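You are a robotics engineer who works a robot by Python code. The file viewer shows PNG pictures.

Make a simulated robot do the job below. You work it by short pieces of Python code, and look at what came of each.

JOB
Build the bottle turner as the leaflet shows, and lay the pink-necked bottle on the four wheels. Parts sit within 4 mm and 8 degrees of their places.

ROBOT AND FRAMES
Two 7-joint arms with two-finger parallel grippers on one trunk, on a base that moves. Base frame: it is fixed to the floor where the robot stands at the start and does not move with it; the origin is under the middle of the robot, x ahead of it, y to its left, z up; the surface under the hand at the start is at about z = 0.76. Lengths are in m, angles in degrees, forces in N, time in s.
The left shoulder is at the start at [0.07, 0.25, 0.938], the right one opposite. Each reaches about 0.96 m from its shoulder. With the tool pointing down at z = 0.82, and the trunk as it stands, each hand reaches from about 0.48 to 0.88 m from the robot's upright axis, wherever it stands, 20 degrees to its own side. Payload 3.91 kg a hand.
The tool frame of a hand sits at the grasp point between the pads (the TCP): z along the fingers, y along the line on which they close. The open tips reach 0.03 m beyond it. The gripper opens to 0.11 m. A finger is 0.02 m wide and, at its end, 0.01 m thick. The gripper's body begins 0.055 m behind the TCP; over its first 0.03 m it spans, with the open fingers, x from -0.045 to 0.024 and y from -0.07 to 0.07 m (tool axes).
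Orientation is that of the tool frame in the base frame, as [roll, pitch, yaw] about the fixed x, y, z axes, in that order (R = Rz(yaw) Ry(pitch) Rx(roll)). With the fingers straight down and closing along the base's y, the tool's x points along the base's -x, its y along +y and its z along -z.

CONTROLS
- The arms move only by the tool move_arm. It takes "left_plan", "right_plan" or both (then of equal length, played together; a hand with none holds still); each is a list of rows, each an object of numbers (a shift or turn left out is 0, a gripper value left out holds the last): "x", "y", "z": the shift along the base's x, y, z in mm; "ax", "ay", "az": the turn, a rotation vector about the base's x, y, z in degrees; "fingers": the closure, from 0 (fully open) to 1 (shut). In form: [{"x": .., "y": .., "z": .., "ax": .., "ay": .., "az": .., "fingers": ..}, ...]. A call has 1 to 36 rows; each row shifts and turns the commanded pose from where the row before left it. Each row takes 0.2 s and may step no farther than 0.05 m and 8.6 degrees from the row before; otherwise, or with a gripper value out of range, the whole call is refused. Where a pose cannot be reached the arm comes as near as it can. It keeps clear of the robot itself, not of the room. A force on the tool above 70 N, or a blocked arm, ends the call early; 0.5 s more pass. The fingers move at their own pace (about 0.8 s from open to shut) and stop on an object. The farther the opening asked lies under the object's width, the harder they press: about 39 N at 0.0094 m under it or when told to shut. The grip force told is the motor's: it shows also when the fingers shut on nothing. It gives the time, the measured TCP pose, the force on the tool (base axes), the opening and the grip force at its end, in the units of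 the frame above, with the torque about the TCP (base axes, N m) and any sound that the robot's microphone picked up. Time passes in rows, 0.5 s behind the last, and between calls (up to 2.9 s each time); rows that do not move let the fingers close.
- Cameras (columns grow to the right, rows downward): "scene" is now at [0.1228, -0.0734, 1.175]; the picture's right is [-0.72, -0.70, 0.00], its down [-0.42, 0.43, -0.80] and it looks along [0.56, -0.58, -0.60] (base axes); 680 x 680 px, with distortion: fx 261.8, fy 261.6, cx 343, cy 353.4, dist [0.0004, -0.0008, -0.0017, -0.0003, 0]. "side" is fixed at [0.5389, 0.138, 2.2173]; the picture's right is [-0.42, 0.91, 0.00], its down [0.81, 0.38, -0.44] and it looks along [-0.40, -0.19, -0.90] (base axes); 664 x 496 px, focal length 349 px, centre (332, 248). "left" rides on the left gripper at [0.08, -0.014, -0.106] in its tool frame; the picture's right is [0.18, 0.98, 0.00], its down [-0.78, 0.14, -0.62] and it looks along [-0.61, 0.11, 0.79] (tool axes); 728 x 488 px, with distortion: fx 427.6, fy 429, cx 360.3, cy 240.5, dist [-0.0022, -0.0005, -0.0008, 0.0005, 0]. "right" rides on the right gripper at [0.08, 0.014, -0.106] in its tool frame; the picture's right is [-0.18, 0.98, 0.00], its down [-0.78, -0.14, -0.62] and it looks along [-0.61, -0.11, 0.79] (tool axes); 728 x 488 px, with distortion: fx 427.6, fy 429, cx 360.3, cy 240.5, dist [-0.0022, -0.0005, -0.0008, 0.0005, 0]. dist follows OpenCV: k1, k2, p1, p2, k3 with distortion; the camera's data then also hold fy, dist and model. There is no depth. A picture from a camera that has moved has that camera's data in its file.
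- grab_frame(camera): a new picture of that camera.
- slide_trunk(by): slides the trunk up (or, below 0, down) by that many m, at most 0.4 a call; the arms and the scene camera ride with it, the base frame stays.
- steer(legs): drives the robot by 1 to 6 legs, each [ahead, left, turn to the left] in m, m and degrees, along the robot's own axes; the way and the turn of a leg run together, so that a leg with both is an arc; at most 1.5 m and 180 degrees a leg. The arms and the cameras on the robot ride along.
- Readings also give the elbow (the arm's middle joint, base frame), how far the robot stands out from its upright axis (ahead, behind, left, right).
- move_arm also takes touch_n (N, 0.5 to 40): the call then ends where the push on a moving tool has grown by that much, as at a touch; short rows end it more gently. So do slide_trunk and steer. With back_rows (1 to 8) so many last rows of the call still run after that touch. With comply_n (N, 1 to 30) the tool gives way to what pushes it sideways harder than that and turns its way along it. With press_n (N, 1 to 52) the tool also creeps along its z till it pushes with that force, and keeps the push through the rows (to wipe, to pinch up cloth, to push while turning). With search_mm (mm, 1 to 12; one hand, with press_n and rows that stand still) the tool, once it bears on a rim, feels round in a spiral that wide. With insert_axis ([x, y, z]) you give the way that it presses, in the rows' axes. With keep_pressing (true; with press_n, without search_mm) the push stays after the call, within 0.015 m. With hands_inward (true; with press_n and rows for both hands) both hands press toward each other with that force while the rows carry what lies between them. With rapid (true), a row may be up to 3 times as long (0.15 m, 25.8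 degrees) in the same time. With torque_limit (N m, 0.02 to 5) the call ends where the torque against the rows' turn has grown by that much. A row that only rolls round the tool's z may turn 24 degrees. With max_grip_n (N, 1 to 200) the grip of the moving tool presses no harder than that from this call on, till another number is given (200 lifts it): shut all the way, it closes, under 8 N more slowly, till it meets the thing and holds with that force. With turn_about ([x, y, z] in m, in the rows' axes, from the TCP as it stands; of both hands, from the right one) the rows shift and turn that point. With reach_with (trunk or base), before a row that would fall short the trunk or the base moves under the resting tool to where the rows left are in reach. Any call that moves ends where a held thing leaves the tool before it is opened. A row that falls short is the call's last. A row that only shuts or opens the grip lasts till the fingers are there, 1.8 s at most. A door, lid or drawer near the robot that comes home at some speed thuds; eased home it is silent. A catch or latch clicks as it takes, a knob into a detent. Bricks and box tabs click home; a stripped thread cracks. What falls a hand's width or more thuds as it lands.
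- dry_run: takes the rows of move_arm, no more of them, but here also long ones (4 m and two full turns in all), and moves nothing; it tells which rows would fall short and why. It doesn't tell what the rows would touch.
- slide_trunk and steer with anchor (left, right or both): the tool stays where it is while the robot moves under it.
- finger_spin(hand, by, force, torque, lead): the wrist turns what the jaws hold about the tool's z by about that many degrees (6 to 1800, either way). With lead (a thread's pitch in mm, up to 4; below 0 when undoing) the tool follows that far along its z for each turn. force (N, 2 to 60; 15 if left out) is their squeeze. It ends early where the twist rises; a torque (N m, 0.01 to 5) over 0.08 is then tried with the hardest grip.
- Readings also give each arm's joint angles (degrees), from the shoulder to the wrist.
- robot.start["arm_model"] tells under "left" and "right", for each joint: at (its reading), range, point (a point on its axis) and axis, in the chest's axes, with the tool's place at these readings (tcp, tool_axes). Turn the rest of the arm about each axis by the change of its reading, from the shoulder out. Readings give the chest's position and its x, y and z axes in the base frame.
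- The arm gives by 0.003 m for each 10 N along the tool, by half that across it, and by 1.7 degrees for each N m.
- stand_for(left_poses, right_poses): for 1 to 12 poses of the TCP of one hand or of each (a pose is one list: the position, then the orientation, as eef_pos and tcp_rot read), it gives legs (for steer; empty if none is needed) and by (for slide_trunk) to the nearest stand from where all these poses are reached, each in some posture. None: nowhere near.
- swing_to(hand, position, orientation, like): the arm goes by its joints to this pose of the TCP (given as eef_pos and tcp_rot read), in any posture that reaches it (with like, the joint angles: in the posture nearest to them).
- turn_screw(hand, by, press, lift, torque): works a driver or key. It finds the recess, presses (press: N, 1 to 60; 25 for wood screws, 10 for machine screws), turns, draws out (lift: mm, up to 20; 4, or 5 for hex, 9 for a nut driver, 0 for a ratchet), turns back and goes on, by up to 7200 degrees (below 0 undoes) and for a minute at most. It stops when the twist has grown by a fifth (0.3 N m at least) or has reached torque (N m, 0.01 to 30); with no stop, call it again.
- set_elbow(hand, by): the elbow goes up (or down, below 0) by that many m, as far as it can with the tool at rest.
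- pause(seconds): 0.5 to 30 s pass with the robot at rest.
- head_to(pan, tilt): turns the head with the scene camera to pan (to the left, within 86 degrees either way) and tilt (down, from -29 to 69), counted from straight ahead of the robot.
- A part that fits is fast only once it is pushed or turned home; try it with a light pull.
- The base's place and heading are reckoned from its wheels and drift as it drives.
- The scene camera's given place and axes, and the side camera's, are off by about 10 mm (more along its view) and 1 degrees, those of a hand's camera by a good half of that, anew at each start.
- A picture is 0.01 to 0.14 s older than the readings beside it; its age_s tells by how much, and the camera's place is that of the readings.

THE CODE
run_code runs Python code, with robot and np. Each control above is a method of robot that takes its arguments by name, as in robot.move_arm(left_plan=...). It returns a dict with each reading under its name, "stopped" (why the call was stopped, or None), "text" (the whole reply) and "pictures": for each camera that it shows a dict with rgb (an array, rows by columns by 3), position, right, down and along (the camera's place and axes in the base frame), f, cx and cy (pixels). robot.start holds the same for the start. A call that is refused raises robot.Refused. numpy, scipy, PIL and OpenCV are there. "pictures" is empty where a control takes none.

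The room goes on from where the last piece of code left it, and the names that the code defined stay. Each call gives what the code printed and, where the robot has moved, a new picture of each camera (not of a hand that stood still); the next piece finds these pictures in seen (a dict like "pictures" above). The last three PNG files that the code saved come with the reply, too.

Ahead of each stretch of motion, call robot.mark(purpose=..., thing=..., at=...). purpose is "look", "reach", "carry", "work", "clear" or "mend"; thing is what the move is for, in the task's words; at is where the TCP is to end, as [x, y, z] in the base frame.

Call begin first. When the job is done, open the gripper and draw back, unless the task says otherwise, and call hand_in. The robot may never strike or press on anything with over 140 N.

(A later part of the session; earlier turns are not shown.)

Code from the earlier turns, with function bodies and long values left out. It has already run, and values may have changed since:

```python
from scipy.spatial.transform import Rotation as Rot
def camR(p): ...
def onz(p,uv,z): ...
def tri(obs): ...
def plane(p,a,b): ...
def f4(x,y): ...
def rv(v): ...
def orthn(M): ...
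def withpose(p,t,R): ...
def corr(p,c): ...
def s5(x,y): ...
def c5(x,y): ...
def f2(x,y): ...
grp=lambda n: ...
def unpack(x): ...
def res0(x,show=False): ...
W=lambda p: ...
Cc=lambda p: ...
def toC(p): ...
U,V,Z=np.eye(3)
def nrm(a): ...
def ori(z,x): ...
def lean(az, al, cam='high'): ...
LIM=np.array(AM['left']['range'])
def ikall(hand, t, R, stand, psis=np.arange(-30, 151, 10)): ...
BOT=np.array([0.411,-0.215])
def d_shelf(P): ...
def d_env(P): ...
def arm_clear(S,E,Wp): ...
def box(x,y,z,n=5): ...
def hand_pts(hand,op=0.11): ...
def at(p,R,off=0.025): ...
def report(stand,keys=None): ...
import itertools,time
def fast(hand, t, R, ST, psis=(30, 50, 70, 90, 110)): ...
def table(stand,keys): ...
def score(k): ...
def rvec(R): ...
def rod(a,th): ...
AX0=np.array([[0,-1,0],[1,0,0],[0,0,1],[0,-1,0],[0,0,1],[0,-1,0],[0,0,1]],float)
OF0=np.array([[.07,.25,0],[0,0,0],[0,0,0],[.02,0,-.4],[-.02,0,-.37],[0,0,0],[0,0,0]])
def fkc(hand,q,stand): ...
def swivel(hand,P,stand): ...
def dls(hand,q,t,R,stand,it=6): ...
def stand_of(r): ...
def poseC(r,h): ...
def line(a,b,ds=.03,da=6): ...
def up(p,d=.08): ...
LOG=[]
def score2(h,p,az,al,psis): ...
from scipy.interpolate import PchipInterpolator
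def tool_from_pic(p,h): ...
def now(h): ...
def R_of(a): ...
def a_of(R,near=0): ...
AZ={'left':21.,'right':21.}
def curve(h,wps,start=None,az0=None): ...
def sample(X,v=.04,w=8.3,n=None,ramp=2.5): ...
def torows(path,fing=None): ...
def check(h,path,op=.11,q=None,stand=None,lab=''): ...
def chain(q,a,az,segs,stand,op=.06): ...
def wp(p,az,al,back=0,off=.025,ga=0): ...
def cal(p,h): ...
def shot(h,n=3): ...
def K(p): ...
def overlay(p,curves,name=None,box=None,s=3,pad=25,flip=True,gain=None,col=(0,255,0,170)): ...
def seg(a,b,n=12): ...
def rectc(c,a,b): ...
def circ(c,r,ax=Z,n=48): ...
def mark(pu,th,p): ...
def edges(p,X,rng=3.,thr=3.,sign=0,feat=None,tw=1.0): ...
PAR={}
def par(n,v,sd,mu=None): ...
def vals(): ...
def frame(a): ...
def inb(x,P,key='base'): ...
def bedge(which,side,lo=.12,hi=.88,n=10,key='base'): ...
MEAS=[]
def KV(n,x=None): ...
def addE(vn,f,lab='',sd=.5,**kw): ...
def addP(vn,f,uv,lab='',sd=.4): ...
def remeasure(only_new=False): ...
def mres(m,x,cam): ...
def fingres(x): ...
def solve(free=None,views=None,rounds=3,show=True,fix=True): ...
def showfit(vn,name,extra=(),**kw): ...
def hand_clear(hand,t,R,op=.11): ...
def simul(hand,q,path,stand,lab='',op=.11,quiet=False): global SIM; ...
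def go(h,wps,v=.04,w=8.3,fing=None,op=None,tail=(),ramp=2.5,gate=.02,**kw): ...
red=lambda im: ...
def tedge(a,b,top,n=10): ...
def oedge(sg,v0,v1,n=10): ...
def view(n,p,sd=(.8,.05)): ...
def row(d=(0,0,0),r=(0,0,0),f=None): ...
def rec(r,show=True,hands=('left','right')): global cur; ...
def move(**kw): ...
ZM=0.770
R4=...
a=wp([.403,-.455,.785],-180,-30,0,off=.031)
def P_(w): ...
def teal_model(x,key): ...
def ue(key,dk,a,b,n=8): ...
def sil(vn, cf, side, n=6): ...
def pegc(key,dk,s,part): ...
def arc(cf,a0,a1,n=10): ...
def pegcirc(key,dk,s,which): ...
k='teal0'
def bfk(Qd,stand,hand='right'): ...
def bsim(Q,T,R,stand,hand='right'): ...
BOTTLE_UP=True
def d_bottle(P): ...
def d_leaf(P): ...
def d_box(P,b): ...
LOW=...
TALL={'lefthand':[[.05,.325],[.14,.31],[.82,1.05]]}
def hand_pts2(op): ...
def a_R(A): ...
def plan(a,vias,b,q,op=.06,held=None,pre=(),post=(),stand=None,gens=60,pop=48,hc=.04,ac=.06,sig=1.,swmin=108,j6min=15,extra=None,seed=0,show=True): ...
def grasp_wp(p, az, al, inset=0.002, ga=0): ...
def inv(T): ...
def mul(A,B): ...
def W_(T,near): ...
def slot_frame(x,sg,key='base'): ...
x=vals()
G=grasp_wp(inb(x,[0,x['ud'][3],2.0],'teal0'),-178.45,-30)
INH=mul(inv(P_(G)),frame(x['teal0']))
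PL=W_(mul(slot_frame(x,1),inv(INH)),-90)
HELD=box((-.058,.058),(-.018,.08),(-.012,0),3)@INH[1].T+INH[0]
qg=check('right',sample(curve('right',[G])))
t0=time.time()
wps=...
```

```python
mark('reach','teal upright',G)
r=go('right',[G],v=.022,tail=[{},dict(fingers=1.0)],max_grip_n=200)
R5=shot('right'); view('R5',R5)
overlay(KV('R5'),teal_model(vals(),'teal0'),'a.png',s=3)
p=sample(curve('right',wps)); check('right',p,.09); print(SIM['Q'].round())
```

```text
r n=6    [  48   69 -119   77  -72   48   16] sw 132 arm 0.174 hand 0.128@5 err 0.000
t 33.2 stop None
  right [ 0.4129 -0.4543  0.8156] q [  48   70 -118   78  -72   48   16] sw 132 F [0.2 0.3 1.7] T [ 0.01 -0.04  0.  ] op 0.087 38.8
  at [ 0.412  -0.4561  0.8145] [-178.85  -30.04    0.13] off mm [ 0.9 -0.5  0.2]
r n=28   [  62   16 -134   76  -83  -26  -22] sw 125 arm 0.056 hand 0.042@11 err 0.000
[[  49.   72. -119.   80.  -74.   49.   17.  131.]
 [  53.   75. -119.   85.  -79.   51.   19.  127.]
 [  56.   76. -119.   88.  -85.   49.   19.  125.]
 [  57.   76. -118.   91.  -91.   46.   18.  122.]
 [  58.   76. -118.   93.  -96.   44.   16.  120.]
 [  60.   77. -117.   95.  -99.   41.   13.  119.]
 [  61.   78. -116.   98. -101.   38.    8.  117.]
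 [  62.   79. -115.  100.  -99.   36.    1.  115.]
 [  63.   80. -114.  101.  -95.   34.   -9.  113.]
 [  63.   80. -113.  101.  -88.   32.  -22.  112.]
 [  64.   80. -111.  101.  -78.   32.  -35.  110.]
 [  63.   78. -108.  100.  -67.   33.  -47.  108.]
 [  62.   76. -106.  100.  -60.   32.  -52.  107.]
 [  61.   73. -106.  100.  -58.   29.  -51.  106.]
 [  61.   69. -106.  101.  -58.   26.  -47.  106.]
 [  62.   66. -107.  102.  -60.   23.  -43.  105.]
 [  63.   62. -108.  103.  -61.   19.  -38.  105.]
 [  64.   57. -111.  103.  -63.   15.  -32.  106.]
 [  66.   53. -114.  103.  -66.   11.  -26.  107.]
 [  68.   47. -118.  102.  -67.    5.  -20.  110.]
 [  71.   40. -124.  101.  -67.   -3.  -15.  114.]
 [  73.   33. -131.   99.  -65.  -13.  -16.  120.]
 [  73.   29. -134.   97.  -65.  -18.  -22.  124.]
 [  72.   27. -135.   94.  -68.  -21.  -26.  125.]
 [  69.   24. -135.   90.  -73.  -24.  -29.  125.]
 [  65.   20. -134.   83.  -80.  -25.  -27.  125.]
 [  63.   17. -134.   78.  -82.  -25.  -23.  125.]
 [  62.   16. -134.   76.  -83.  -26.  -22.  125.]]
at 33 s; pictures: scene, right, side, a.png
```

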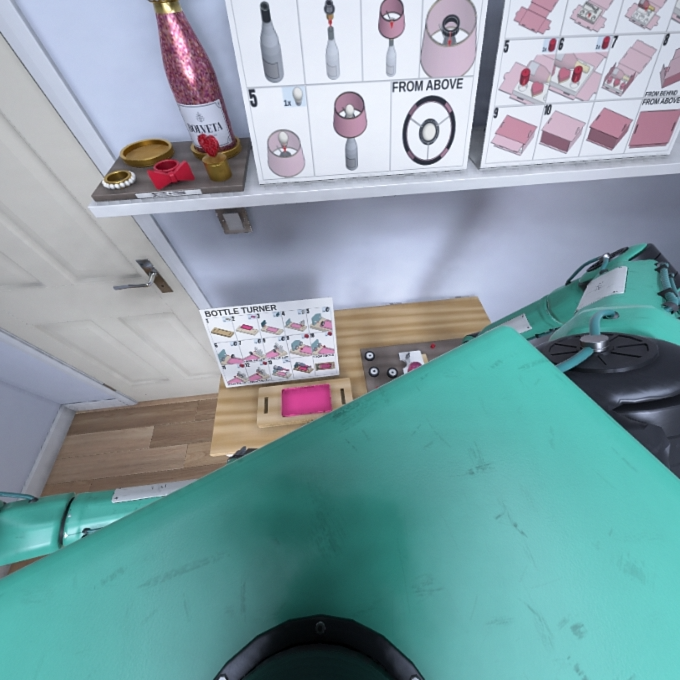

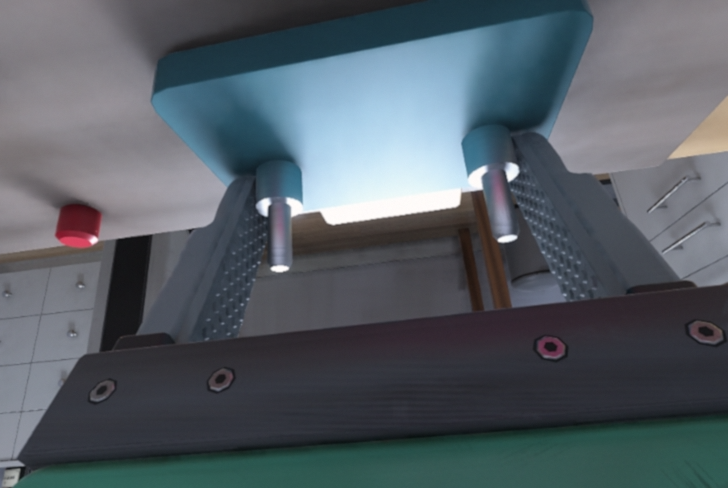

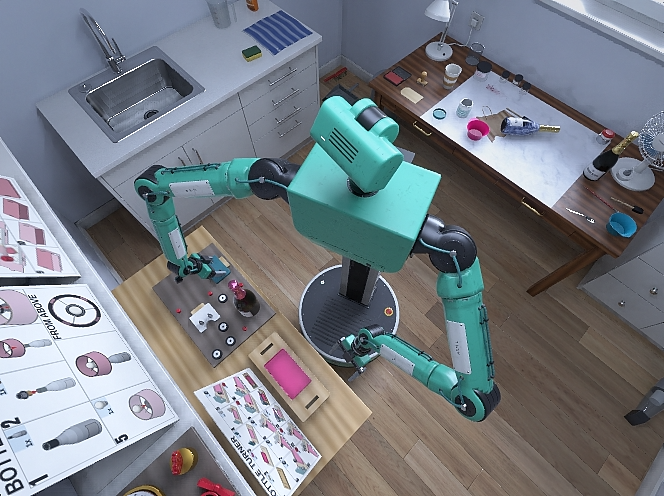

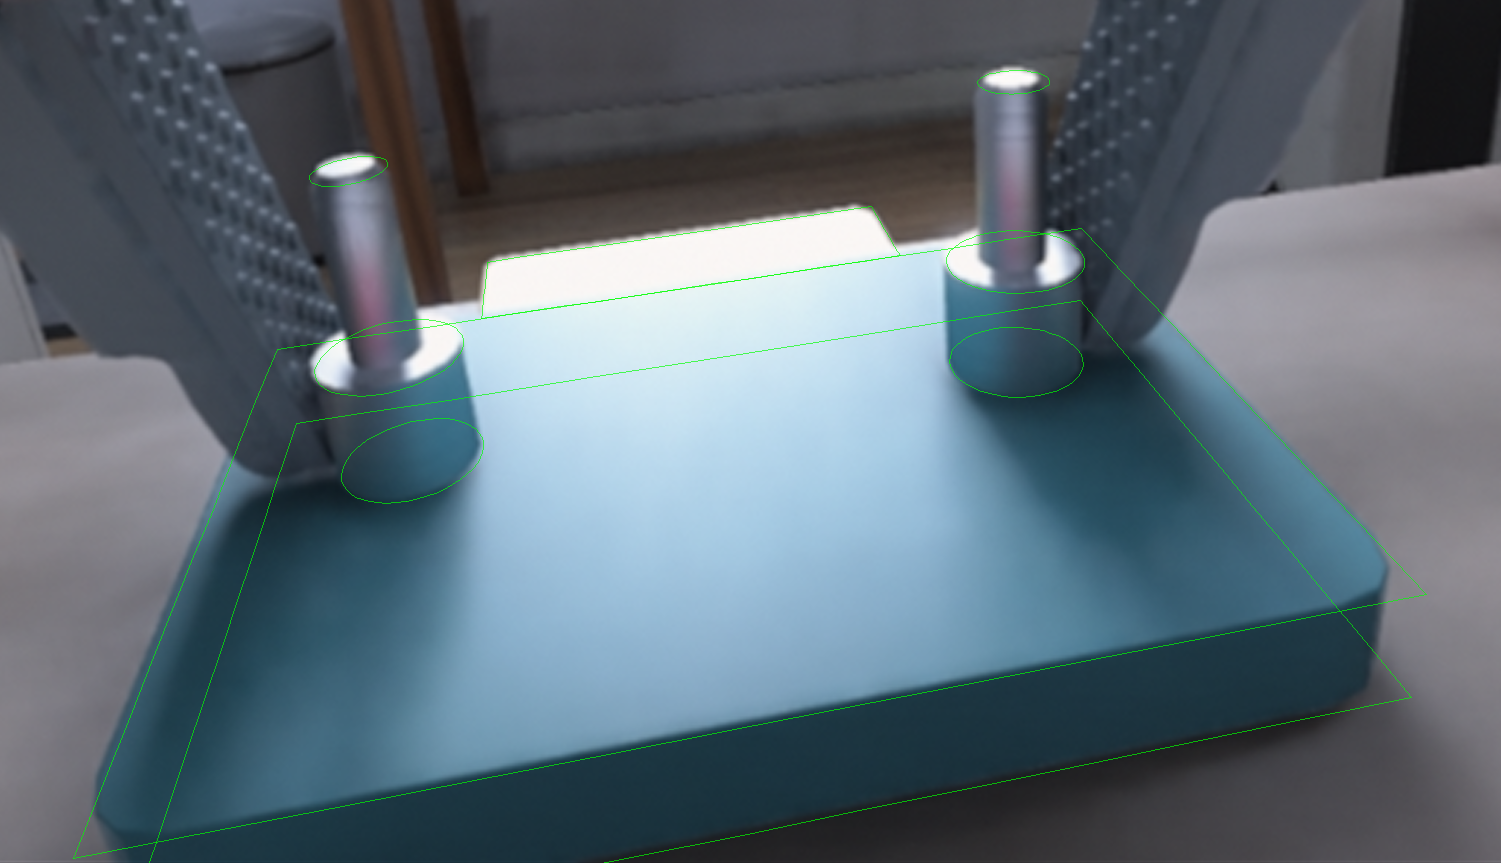

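```python
def probe(p,q,angs=(200,-240)):
    rows=torows(p); t,R=p[-1]
    for ang in angs:
        d=robot.dry_run(right_plan=rows+[row(r=R[:,2]*ang/2)]*2)
        qq=q
        for a in np.linspace(0,ang,30): qq,e=dls('right',qq,t,rv(R[:,2]*a)@R,stand_of(cur))
        print(ang,d['text'][:170],'| model',qq.round(),round(np.degrees(e),1))
q=check('right',p,.09); probe(p,q,(140,155,170,185,200,-150,-180,-200,-220))
```

```text
r n=28   [  62   16 -134   76  -83  -26  -22] sw 125 arm 0.056 hand 0.042@11 err 0.000
140 every row is in reach | model [  59.   19. -127.   76.  -88.  -21.  117.] 0.0
155 every row is in reach | model [  59.   19. -127.   76.  -88.  -21.  132.] 0.0
170 every row is in reach | model [  58.   19. -127.   76.  -89.  -20.  147.] 0.0
185 every row is in reach | model [  58.   19. -126.   76.  -89.  -20.  162.] 0.0
200 every row is in reach | model [  51.   25. -113.   77.  -95.  -11.  172.] 2.1
-150 every row is in reach | model [  68.   10. -147.   76.  -75.  -34. -169.] 0.0
-180 every row is in reach | model [  43.   25. -100.   76. -139.   -5. -172.] 0.0
-200 every row is in reach | model [  41.   26.  -97.   76. -161.   -4. -172.] 0.0
-220 right hand would fall short: row 30 (row 30: joint 5, 7 at its end (1 is at the shoulder); short by 0.001 m and 16.0 degrees; another posture of the arm reaches the last  | model [  56.   20. -109.   69. -164.   -8. -172.] 5.8
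at 33 s; pictures: scene, side
```

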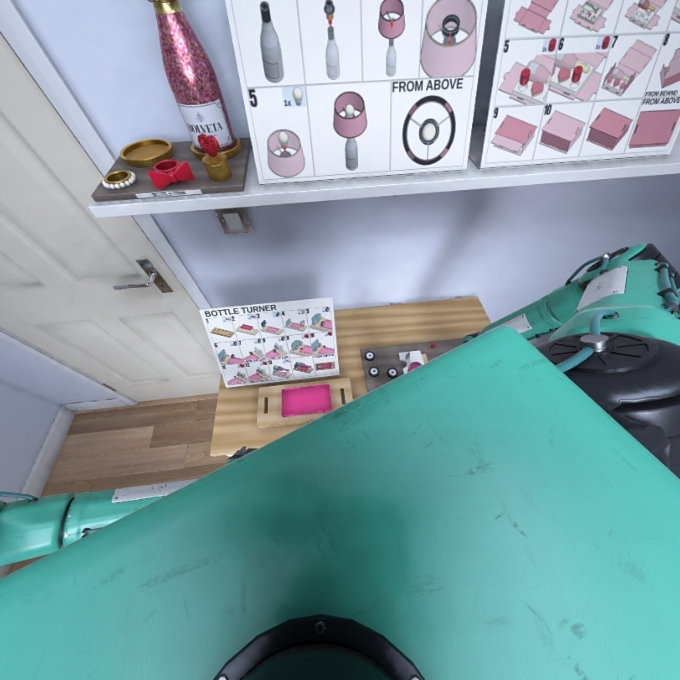

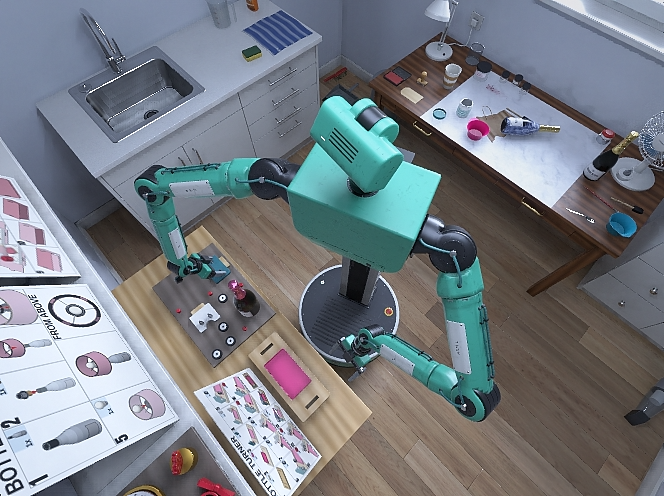

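```python
mark('carry','teal upright',PL)
rows=torows(p); Qp=SIM['Q'].copy()
r=move(right_plan=rows[:24]); print('pred',Qp[23].round())
check('right',p[24:],.09)
if SIM['arm']>.03 and r['stopped'] is None:
    r=move(right_plan=rows[24:]+[{},{}]); AZ['right']=-90
    R6=shot('right'); L4=shot('left'); overlay(K(L4),[],'a.png',box=(200,120,500,320),s=5)
```

```text
t 38.5 stop None
  right [0.4746 0.1482 0.9254] q [  67   31 -127   95  -65  -16  -35] sw 117 F [-0.4 -0.4 -0.5] T [-0.05 -0.01  0.  ] op 0.087 39.1
pred [  72.   27. -135.   94.  -68.  -21.  -26.  125.]
r n=4    [  57   21 -124   77  -90  -19  -24] sw 114 arm 0.053 hand 0.049@3 err 0.000
t 40.4 stop None
  right [0.47   0.1999 0.8492] q [  58   20 -125   76  -90  -20  -22] sw 116 F [-0.1 -0.1 -1. ] T [-0.05  0.01  0.02] op 0.087 38.8
at 40 s; pictures: scene, right, side, a.png
```

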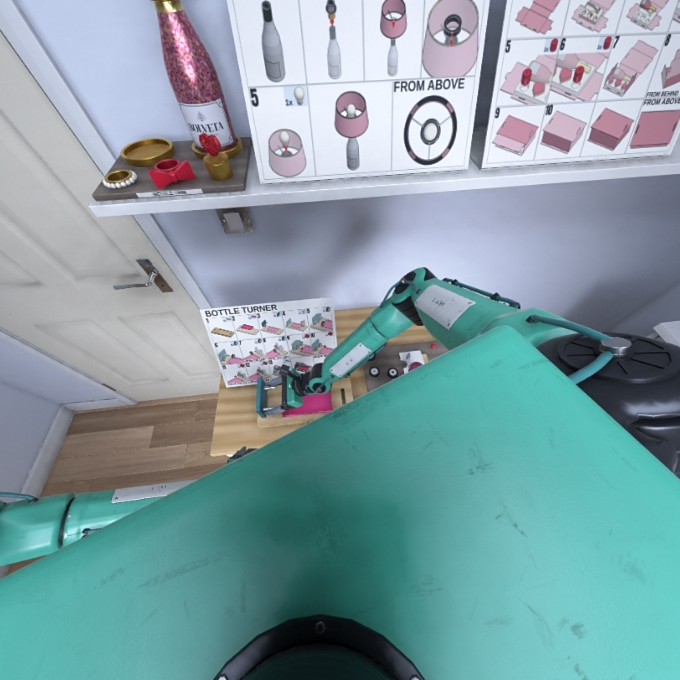

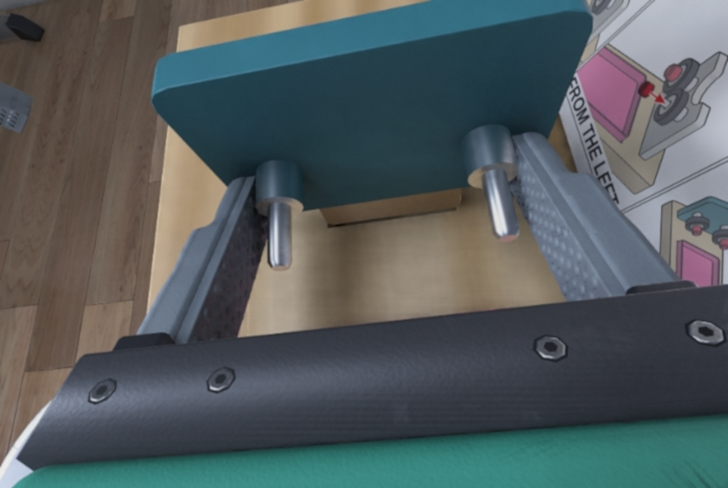

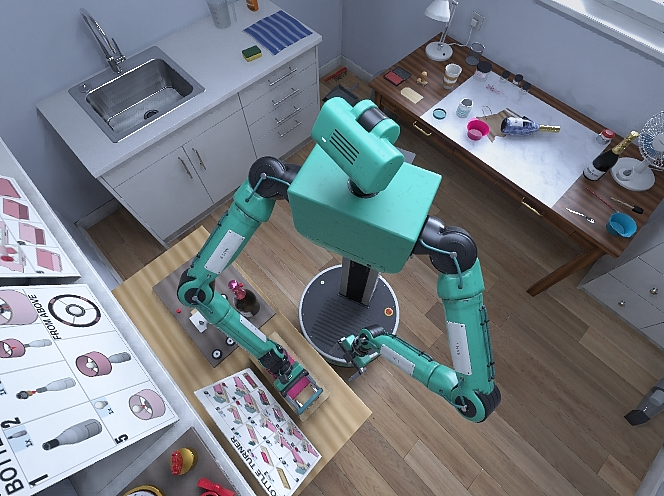

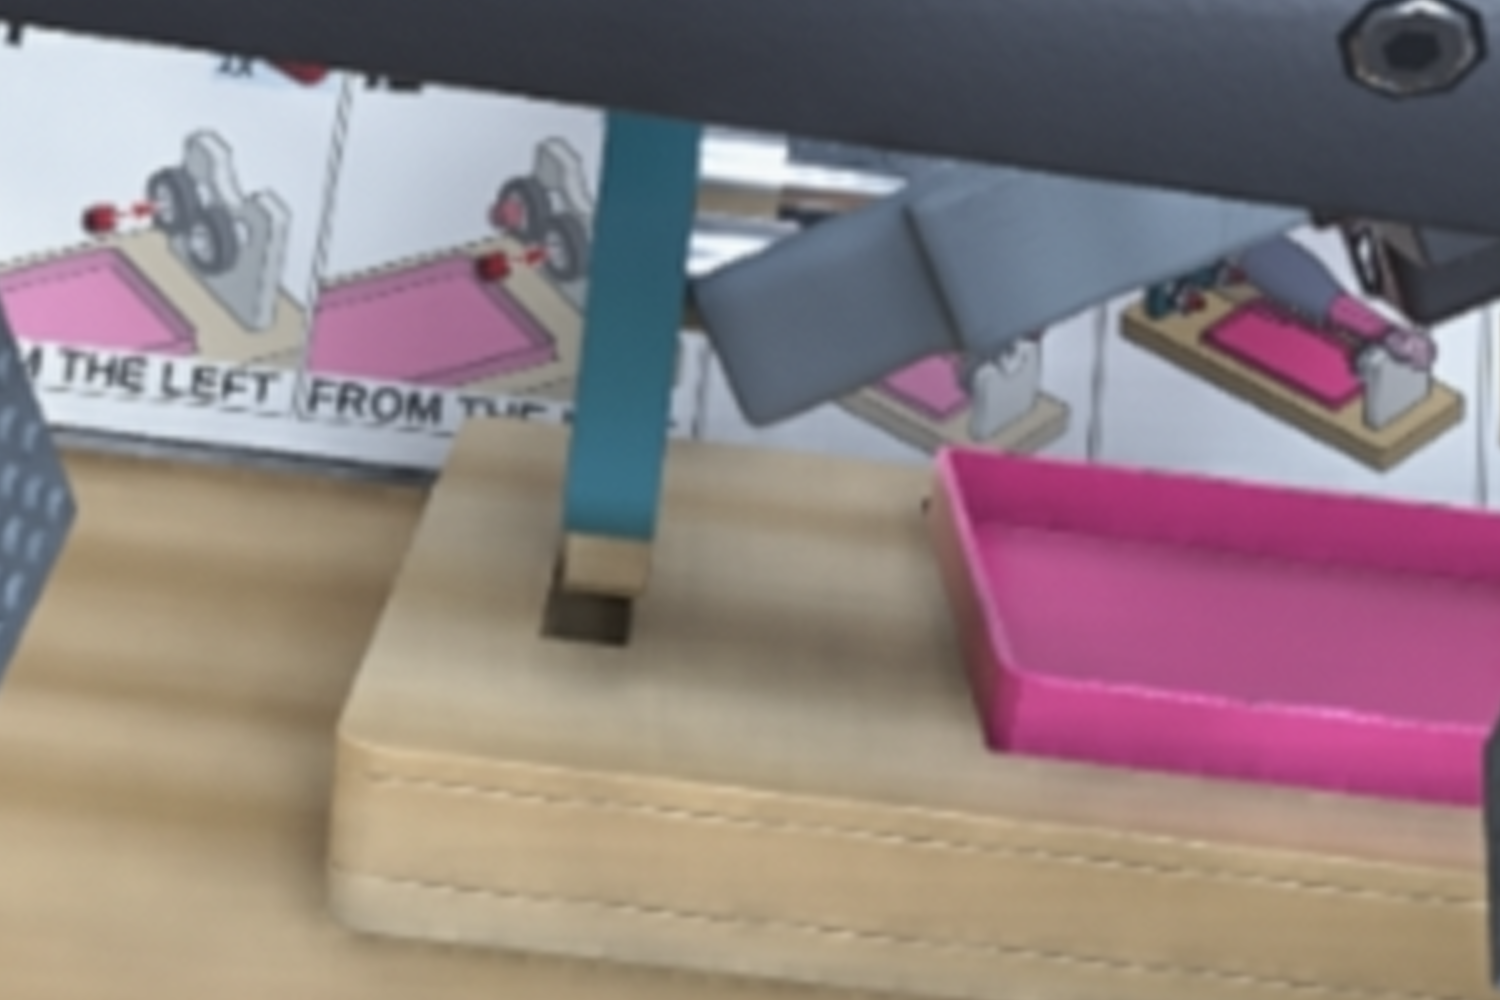

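```python
PATHS=[(LOG[-3]['right_joint angles'],p[1:25],LOG[-2]['right_joint angles']),(LOG[-2]['right_joint angles'],p[25:],LOG[-1]['right_joint angles'])]
view('R6',R6); view('L4',L4)
def frame(a):
    t=np.array(a[:3])*1e-3
    if len(a)==4: return t,rv([0,0,a[3]])
    if len(a)==6: return t,rv(a[3:6])
    sg=np.sign(a[6]); return t,rv(a[3:6])@np.stack([sg*U,Z,-sg*V],1)
def up_edges(vn,k,dk='ud',pegs=True,top=(-48,20)):
    addE(vn,ue(k,dk,lambda d:[-d[0],48,0],lambda d:[-d[0],d[1]-10,0]),'sl'); addE(vn,ue(k,dk,lambda d:[d[0],48,0],lambda d:[d[0],d[1]-10,0]),'sr')
    addE(vn,ue(k,dk,lambda d:[top[0],d[1],0],lambda d:[top[1],d[1],0]),'top'); addE(vn,ue(k,dk,lambda d:[top[0],d[1],-12],lambda d:[0,d[1],-12]),'topb'); addE(vn,ue(k,dk,lambda d:[-26,0,0],lambda d:[26,0,0]),'sh')
    addE(vn,ue(k,'tab',lambda d:[-26,-d[1],0],lambda d:[26,-d[1],0]),'tb',rng=1.5)
    for s in (-1,1):
        addE(vn,ue(k,'tab',lambda d,s=s:[s*d[0],-4,0],lambda d,s=s:[s*d[0],-13,0],5),'ts',rng=2)
        for sd_ in (-1,1): addE(vn,sil(vn,pegc(k,dk,s,'a'),sd_),'ax',rng=2)
T=mul(tool_from_pic(R6,'right'),mul(inv(tool_from_pic(R5,'right')),frame(vals()['teal0'])))
par('teal1',np.r_[T[0]*1000,rvec(T[1]@np.stack([U,Z,-V],1).T),1],np.array([3,3,3,1,1,1,.001])); print(PAR['teal1'][0])
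up_edges('R5','teal0'); up_edges('R6','teal1')
for s in (-1,1): addE('R5',arc(pegcirc('teal0','ud',s,'tip'),0,330,12),'tip',rng=2,sd=.8); addE('R5',arc(pegcirc('teal0','ud',s,'st'),30,150,8),'st',rng=2)
addE('R6',bedge('SL','r'),'SLr',rng=2,sign=0); addE('R6',oedge(-1,150,132),'on',rng=4); addE('R6',lambda x: inb(x,seg([-60,x['bout'][1],0],[-25,x['bout'][1],0])),'ol',rng=10,sd=2)
k='teal1'
for z in (0,-12):
    addE('L4',ue(k,'ud',lambda d,z=z:[-d[0],8,z],lambda d,z=z:[-d[0],50,z]),'e%d'%z,rng=4); addE('L4',ue(k,'tab',lambda d,z=z:[-d[0],-11,z],lambda d,z=z:[-d[0],-15,z],3),'t%d'%z,rng=2)
addE('L4',ue(k,'tab',lambda d:[-d[0]+.7,-d[1]+.3,-3],lambda d:[-d[0]+.7,-d[1]+.3,-8],4),'tbot')
addE('L4',bedge('SL','l',.08,.5,6),'SLl'); addE('L4',bedge('SL','r',.08,.22,4),'SLr'); addE('L4',bedge('SL','n',.3,.7,4),'SLn'); addE('L4',bedge('R','n',.05,.35),'Rn')
solve(free=['teal0','teal1','ud','tab','v_R4','v_R5','v_R6','v_L4','bout'],views=['R3','R4','R5','R6','L4'],rounds=4,fix=False)
x=vals(); print('teal - slot',x['teal1'][:3]-slot_frame(x,1)[0]*1000,x['teal1'][3:6]-[0,0,x['base'][3]]); print('tab end',(inb(x,[0,-18,-6],'teal1')-inb(x,[0,x['bdim'][0],0]))*1000)
showfit('R6','a.png',box=(240,110,540,290),s=5,extra=[bedge('SL',s_,0,1)(x) for s_ in 'fn'],gain=.7); showfit('L4','b.png',s=6)
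```

```text
[468.4857 232.5477 808.3478   0.131   -0.2677  -0.0955   1.    ]
teal0 [ 371.49 -456.79  782.04  -88.52] +- [0.71 0.58 0.39 0.06]
teal1 [468.25 230.13 810.     0.08  -0.36  -0.27   1.  ] +- [0.22 0.11 0.22 0.08 0.1  0.09 0.  ]
ud [57.51 78.99 36.11 31.26  8.01 13.48  3.99 35.65] +- [0.14 0.22 0.13 0.38 0.05 0.23 0.03 0.19]
tab [29.93 17.75] +- [0.07 0.15]
v_R4 [ 0.06  0.04  0.08  0.03 -0.02 -0.  ] +- 
v_R5 [-0.18 -0.59  0.16 -0.02 -0.   -0.05] +- 
v_R6 [-0.63  1.16 -1.81 -0.01 -0.01 -0.01] +- 
v_L4 [-0.02 -0.48 -0.01  0.01  0.   -0.01] +- 
bout [ 69.84 169.73 165.  ] +- [0.04 0.9  3.  ]
R5:sl[8] 0.0/0.1; R5:sr[8] -0.1/0.1; R5:top[8] 0.0/0.1; R5:topb[8] 0.0/0.1; R5:sh[8] 0.1/0.1; R5:tb[8] -0.0/0.1; R5:ts[5] 0.1/0.0; R5:ax[6] 0.2/0.1; R5:ax[4] -0.2/0.2; R5:ts[5] -0.0/0.1; R5:ax[4] 0.3/0.2; R5:ax[6] -0.3/0.1; R6:sl[8] -0.0/0.1; R6:sr[8] -0.0/0.3; R6:top[8] 0.2/0.1; R6:topb[8] -0.2/0.0; R6:sh[8] 0.0/0.1; R6:tb[8] 0.1/0.0; R6:ts[5] -0.1/0.1; R6:ax[6] -0.3/0.1; R6:ax[4] 2.0/0.1; R6:ts[5] -0.1/0.2; R6:ax[6] 0.1/0.5; R6:ax[1] 0.4/0.0; R5:tip[12] -0.2/0.2; R5:st[8] 0.0/0.1; R5:tip[12] 0.0/0.2; R5:st[7] -0.0/0.2; R6:SLr[10] 0.0/0.1; R6:on[7] 1.5/1.2; R6:ol[2] 0.7/0.4; L4:e0[8] 0.2/0.3; L4:t0[3] 0.2/0.2; L4:e-12[8] -0.1/0.1; L4:t-12[2] 0.2/0.0; L4:tbot[4] -0.1/0.1; L4:SLl[6] 0.3/0.8; L4:SLr[4] -0.1/0.0; L4:SLn[4] -0.0/0.1; L4:Rn[10] -0.1/0.1
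teal - slot [-0.6045 -2.2116 25.2636] [ 0.079  -0.361  -0.0672]
tab end [-0.484  -2.1871  7.2724]
at 40 s; pictures: a.png, b.png
```

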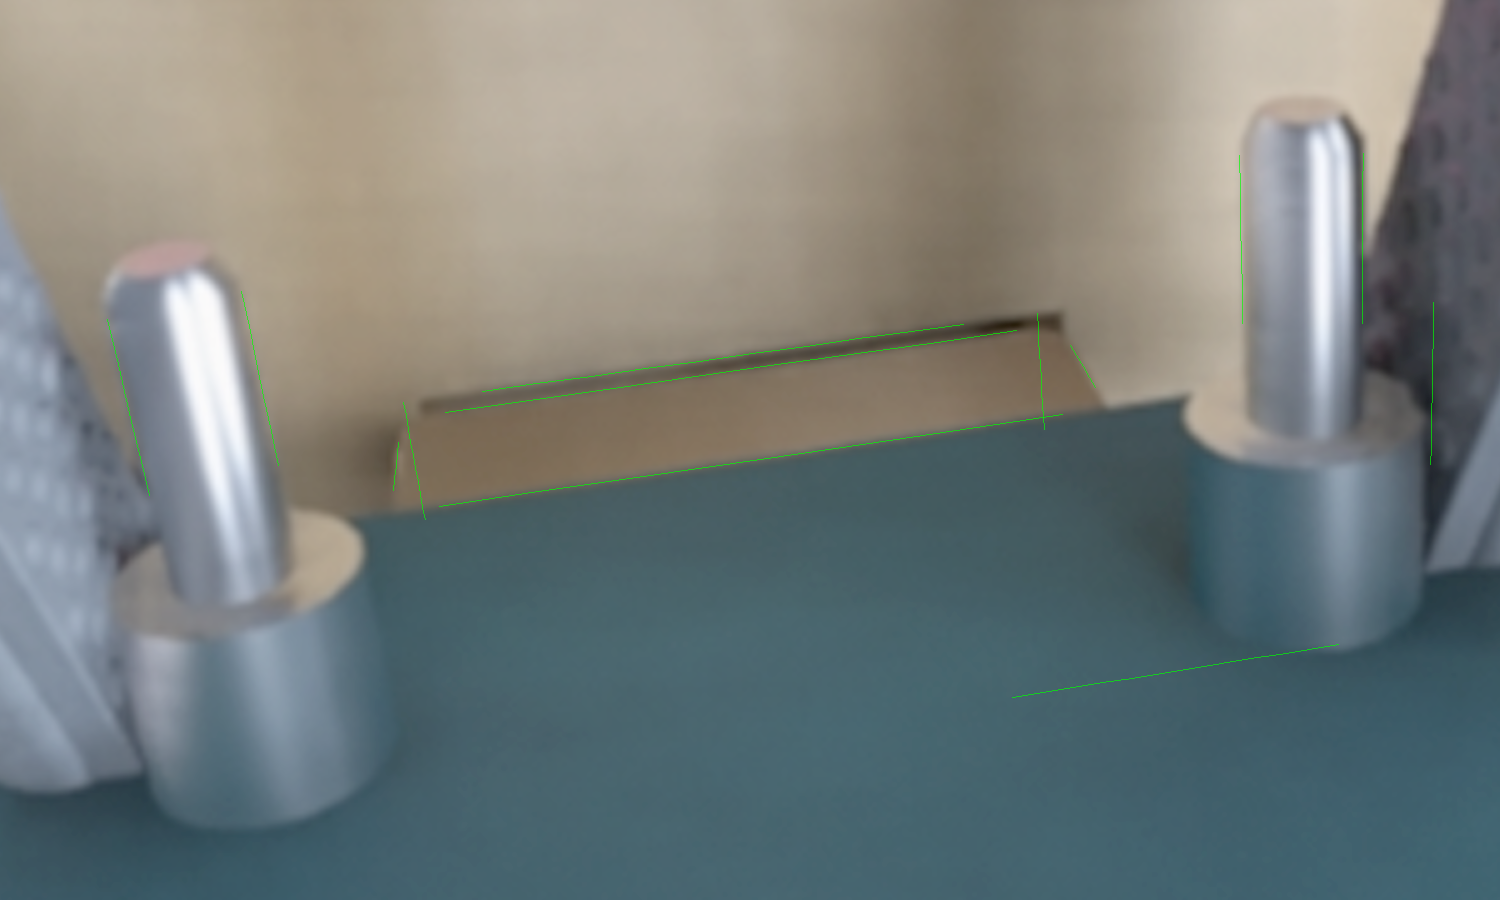

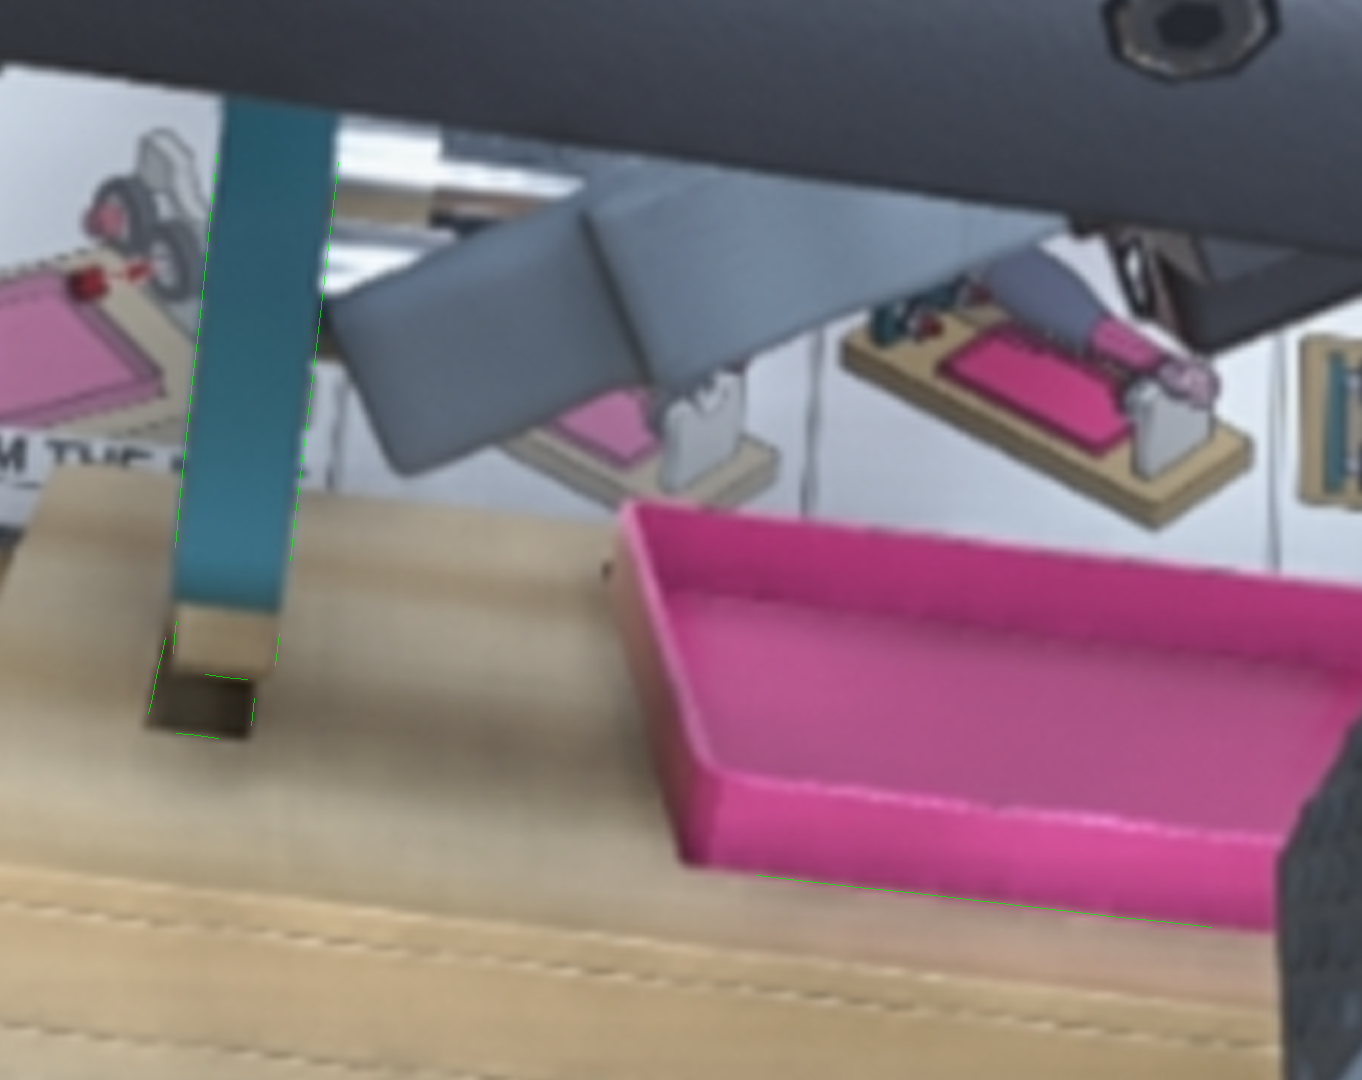

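```python
MEAS[:]=[m for m in MEAS if not(m['v']=='R6' and m['lab'] in('on','ol','ax'))]
addP('R6',lambda x: inb(x,[-x['bdim'][1],x['bdim'][0]-x['bdim'][2],0]),(327.2,227.6),'c1'); addP('R6',lambda x: inb(x,[x['bdim'][1],x['bdim'][0]-x['bdim'][2],0]),(456,209.4),'c2')
t0=time.time(); solve(rounds=2); print(time.time()-t0)
x=vals(); print('teal - slot',x['teal1'][:3]-slot_frame(x,1)[0]*1000,x['teal1'][3:6]-[0,0,x['base'][3]]); print('tab end',(inb(x,[0,-18,-6],'teal1')-inb(x,[0,x['bdim'][0],0]))*1000)
showfit('R6','a.png',box=(300,170,480,250),s=8,extra=[bedge('SL',s_,0,1)(x) for s_ in 'fn'],gain=.7)
```

```text
c_left [ 3.09  3.8  -2.81 -0.45 -0.   -0.86] +- [0.27 0.33 0.39 0.09 0.09 0.05]
c_right [-6.37  1.15  5.86 -0.14 -0.4  -0.5 ] +- [0.19 0.32 0.37 0.08 0.07 0.05]
g [ 24.61 -64.13  44.27  24.28   9.64  29.61] +- [0.82 0.74 0.67 0.37 0.11 0.39]
base [468.28 105.24 784.72  -0.17] +- [0.4  0.37 0.48 0.08]
bdim [133.55  30.16   6.2   -7.02  50.48  85.42] +- [0.19 0.1  0.04 0.1  0.13 0.15]
v_L0 [-0.53 -0.1   0.2  -0.   -0.01  0.  ] +- 
v_R0 [ 0.22  0.52 -0.43 -0.    0.   -0.01] +- 
v_L1 [-0.6  -0.73  0.05 -0.   -0.01  0.01] +- 
v_R1 [ 0.12 -0.17  0.03  0.   -0.    0.03] +- 
v_R2 [ 0.32 -0.21  0.16  0.01  0.01 -0.  ] +- 
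mat [ 665.94 -580.4   767.04    0.14] +- [1.57 1.57 2.33 0.08]
v_R3 [ 0.22 -0.16 -0.72  0.    0.    0.  ] +- 
v_L2 [ 0.71 -0.1  -1.61 -0.    0.   -0.02] +- 
tray [468.66  99.87 795.49  -0.04   0.    -0.18] +- [0.4  0.41 0.52 0.08 0.14 0.09]
tdim [50.05 85.12 14.22] +- [0.13 0.23 0.32]
bout [ 69.96 165.   165.  ] +- [0.14 3.   3.  ]
v_R4 [ 0.08 -0.03  0.11  0.03 -0.02  0.  ] +- 
teal0 [ 371.67 -456.81  782.09  -88.5 ] +- [0.74 0.59 0.41 0.1 ]
ud [57.48 78.95 36.12 31.1   8.02 13.39  4.02 35.56] +- [0.14 0.25 0.13 0.41 0.05 0.24 0.03 0.19]
tab [29.91 17.74] +- [0.07 0.16]
v_R5 [-0.21 -0.65  0.19 -0.02  0.   -0.03] +- 
v_R6 [ 1.08  0.56 -0.75 -0.    0.01 -0.  ] +- 
v_L4 [ 0.22 -0.65  0.02  0.01  0.   -0.01] +- 
teal1 [470.03 230.84 809.12   0.06  -0.26  -0.02   1.  ] +- [0.45 0.39 0.52 0.09 0.14 0.16 0.  ]
R5:sl[8] 0.0/0.1; R5:sr[8] -0.1/0.1; R5:top[8] 0.0/0.1; R5:topb[8] 0.0/0.1; R5:sh[8] 0.1/0.1; R5:tb[8] -0.0/0.1; R5:ts[5] 0.1/0.0; R5:ax[6] 0.1/0.1; R5:ax[4] -0.1/0.1; R5:ts[5] -0.1/0.1; R5:ax[4] 0.2/0.2; R5:ax[6] -0.1/0.2; R6:sl[8] -0.0/0.0; R6:sr[8] 0.0/0.3; R6:top[8] 0.1/0.1; R6:topb[8] -0.2/0.1; R6:sh[8] 0.0/0.1; R6:tb[8] 0.2/0.1; R6:ts[5] -0.1/0.1; R6:ts[5] -0.1/0.2; R5:tip[12] -0.1/0.2; R5:st[8] 0.0/0.1; R5:tip[12] 0.1/0.2; R5:st[7] -0.0/0.2; R6:SLr[10] -0.1/0.1; L4:e0[8] 0.1/0.3; L4:t0[3] 0.3/0.2; L4:e-12[8] -0.1/0.1; L4:t-12[2] 0.3/0.0; L4:tbot[4] -0.1/0.1; L4:SLl[6] 0.3/0.8; L4:SLr[4] -0.0/0.0; L4:SLn[4] 0.0/0.1; L4:Rn[10] -0.1/0.1; R6:c1[2] 0.3/0.2; R6:c2[2] 0.0/0.4
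13.826820373535156
teal - slot [ 1.3727 -1.9513 24.4043] [ 0.0635 -0.2572  0.148 ]
tab end [ 1.438  -1.9313  6.4111]
at 40 s; pictures: a.png
```

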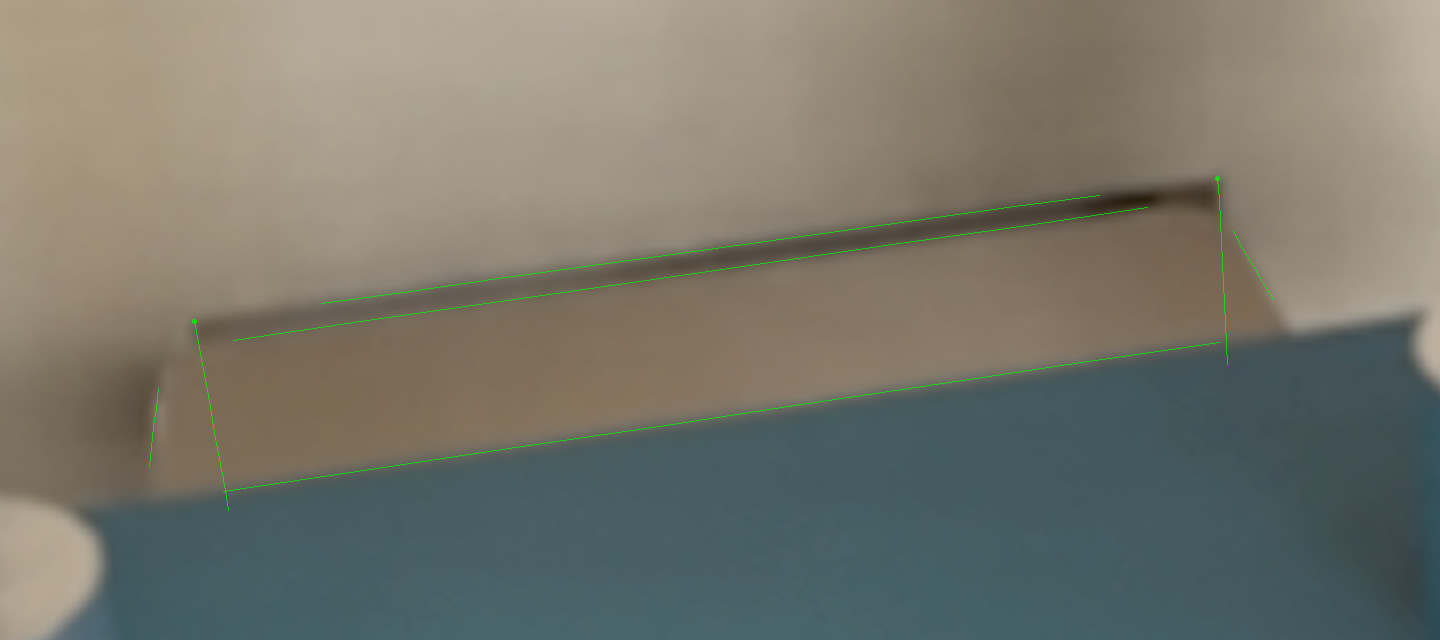

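```python
z0=cur['right_eef_pos'][2]
r=move(right_plan=[row([-1.4,1.93,-1.5],[-.05,.2,-.1]),row([0,0,-2])]+[row([0,0,-1.5])]*4+[row([0,0,-2.5])]*7,touch_n=7)
print(now('right')[0],cur['right_eef_pos'][2]-z0)
L5=shot('left'); overlay(K(L5),[],'a.png',box=(200,120,500,320),s=4)
```

```text
t 42.5 stop stopped in row 8 (right hand): the force on the tool changed by as much as was asked; the commanded pose now lies on the row's line, as far along as the tool got
  right [0.4666 0.2031 0.8423] q [  57   19 -125   75  -91  -20  -22] sw 116 F [ 0.2 -1.4 -0.8] T [-0.1   0.05 -0.01] op 0.087 38.6
  {'stopped in row 8 (right hand)': "the force on the tool changed by as much as was asked; the commanded pose now lies on the row's line, as far along as the tool got"}
[0.467  0.2029 0.8426] -0.006899999999999906
at 42 s; pictures: scene, right, side, a.png
```

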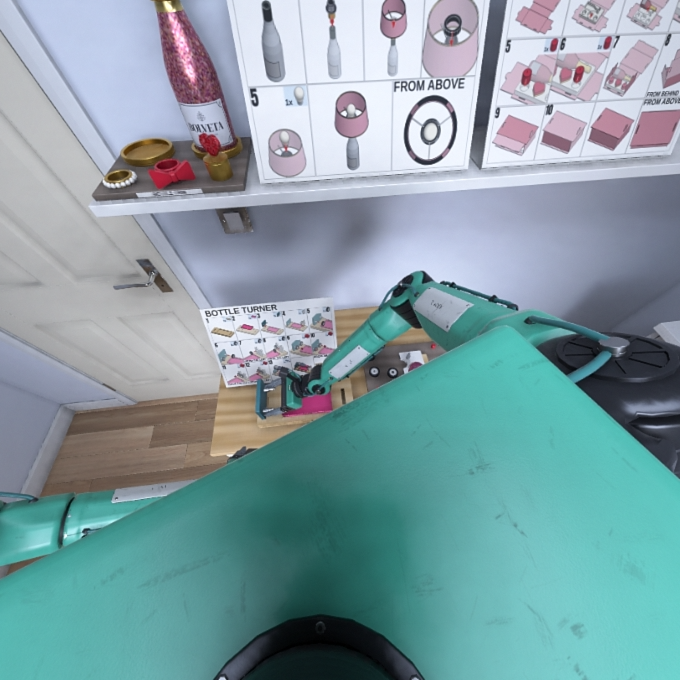

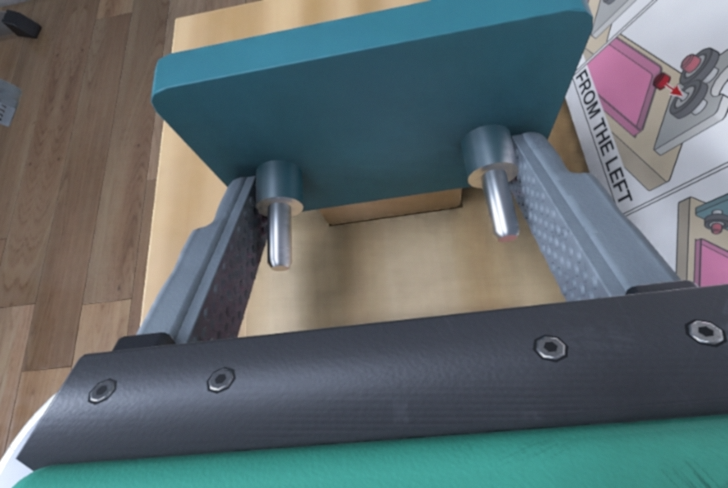

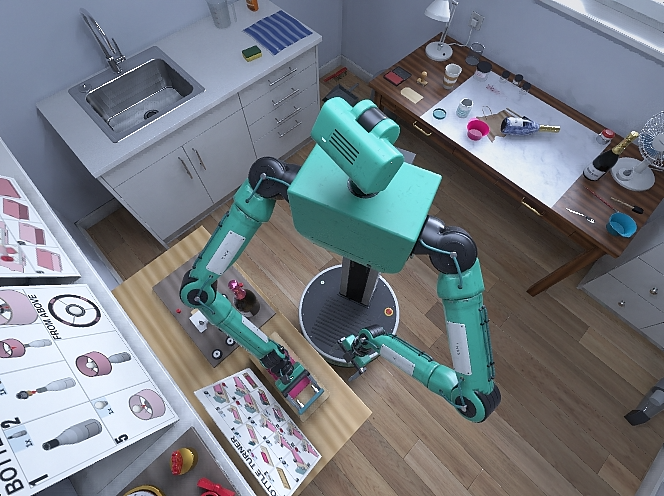

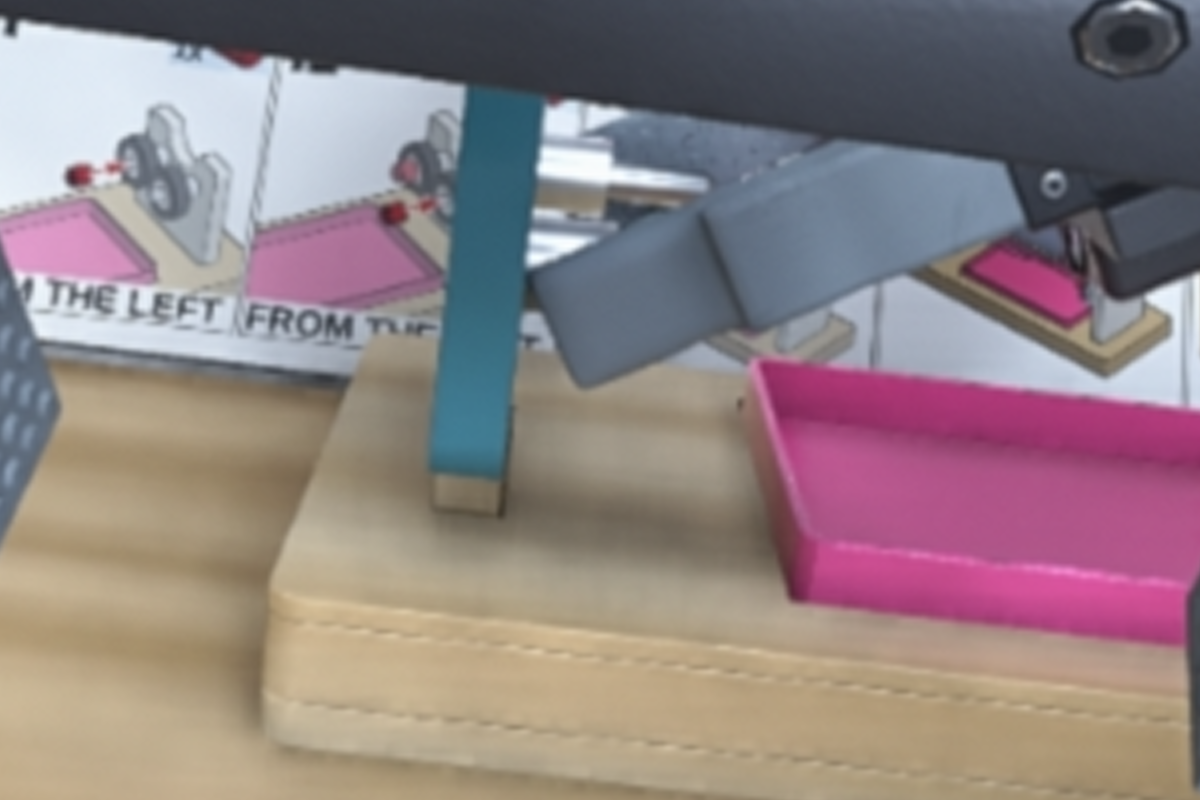

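```python
R7=shot('right'); view('R7',R7); view('L5',L5)
par('teal2',PAR['teal1'][0]+[-1.4,1.9,-7.3,0,.2,-.1,0],np.array([2,2,2,.3,.3,.3,.001])); k='teal2'
PAR['v_R7'][0][:3]=camR(K(R7)).T@(KV('R6')['position']+np.array([-1.4,1.9,-7.3])*1e-3-K(R7)['position'])*1000
up_edges('R7',k); MEAS[:]=[m for m in MEAS if not(m['v']=='R7' and m['lab'] in('ax','tb'))]
for z in (0,-12): addE('L5',ue(k,'ud',lambda d,z=z:[-d[0],8,z],lambda d,z=z:[-d[0],50,z]),'e%d'%z,rng=4)
def base_anchor_L(vn):
    addE(vn,bedge('R','n',.05,.35),'Rn'); addE(vn,lambda x: inb(x,seg([-55,x['bout'][1],0],[55,x['bout'][1],0])),'ol',rng=4)
    for s_ in 'lr': addE(vn,bedge('SR',s_,.1,.7),'SR'+s_,rng=2)
base_anchor_L('L5'); base_anchor_L('L4'); addE('L1',lambda x: inb(x,seg([-55,x['bout'][1],0],[55,x['bout'][1],0])),'ol',rng=4)
print(onz(KV('L4'),(200+(1499-405)/5,120+(999-580)/5),.7847))
for vn in ('R6','R7'): addE(vn,oedge(-1,100,125),'on',rng=6); addE(vn,lambda x: inb(x,seg([-55,x['bout'][1],0],[55,x['bout'][1],0]))*0+inb(x,seg([-x['bout'][0],140,0],[-x['bout'][0],158,0])),'on2',rng=6)
overlay(KV('R7'),[oedge(-1,100,165)(vals()),oedge(1,100,165)(vals())],'a.png',box=(140,60,640,340),s=3,gain=.8)
overlay(KV('R7'),[],'b.png',box=(300,170,480,250),s=8,gain=.7)
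overlay(KV('L5'),[bedge('SL',s_,0,1)(vals()) for s_ in 'lrn'],'c.png',box=(360,180,410,230),s=16,gain=.7)
```

```text
[0.4538 0.2665 0.7847]
at 42 s; pictures: a.png, b.png, c.png
```

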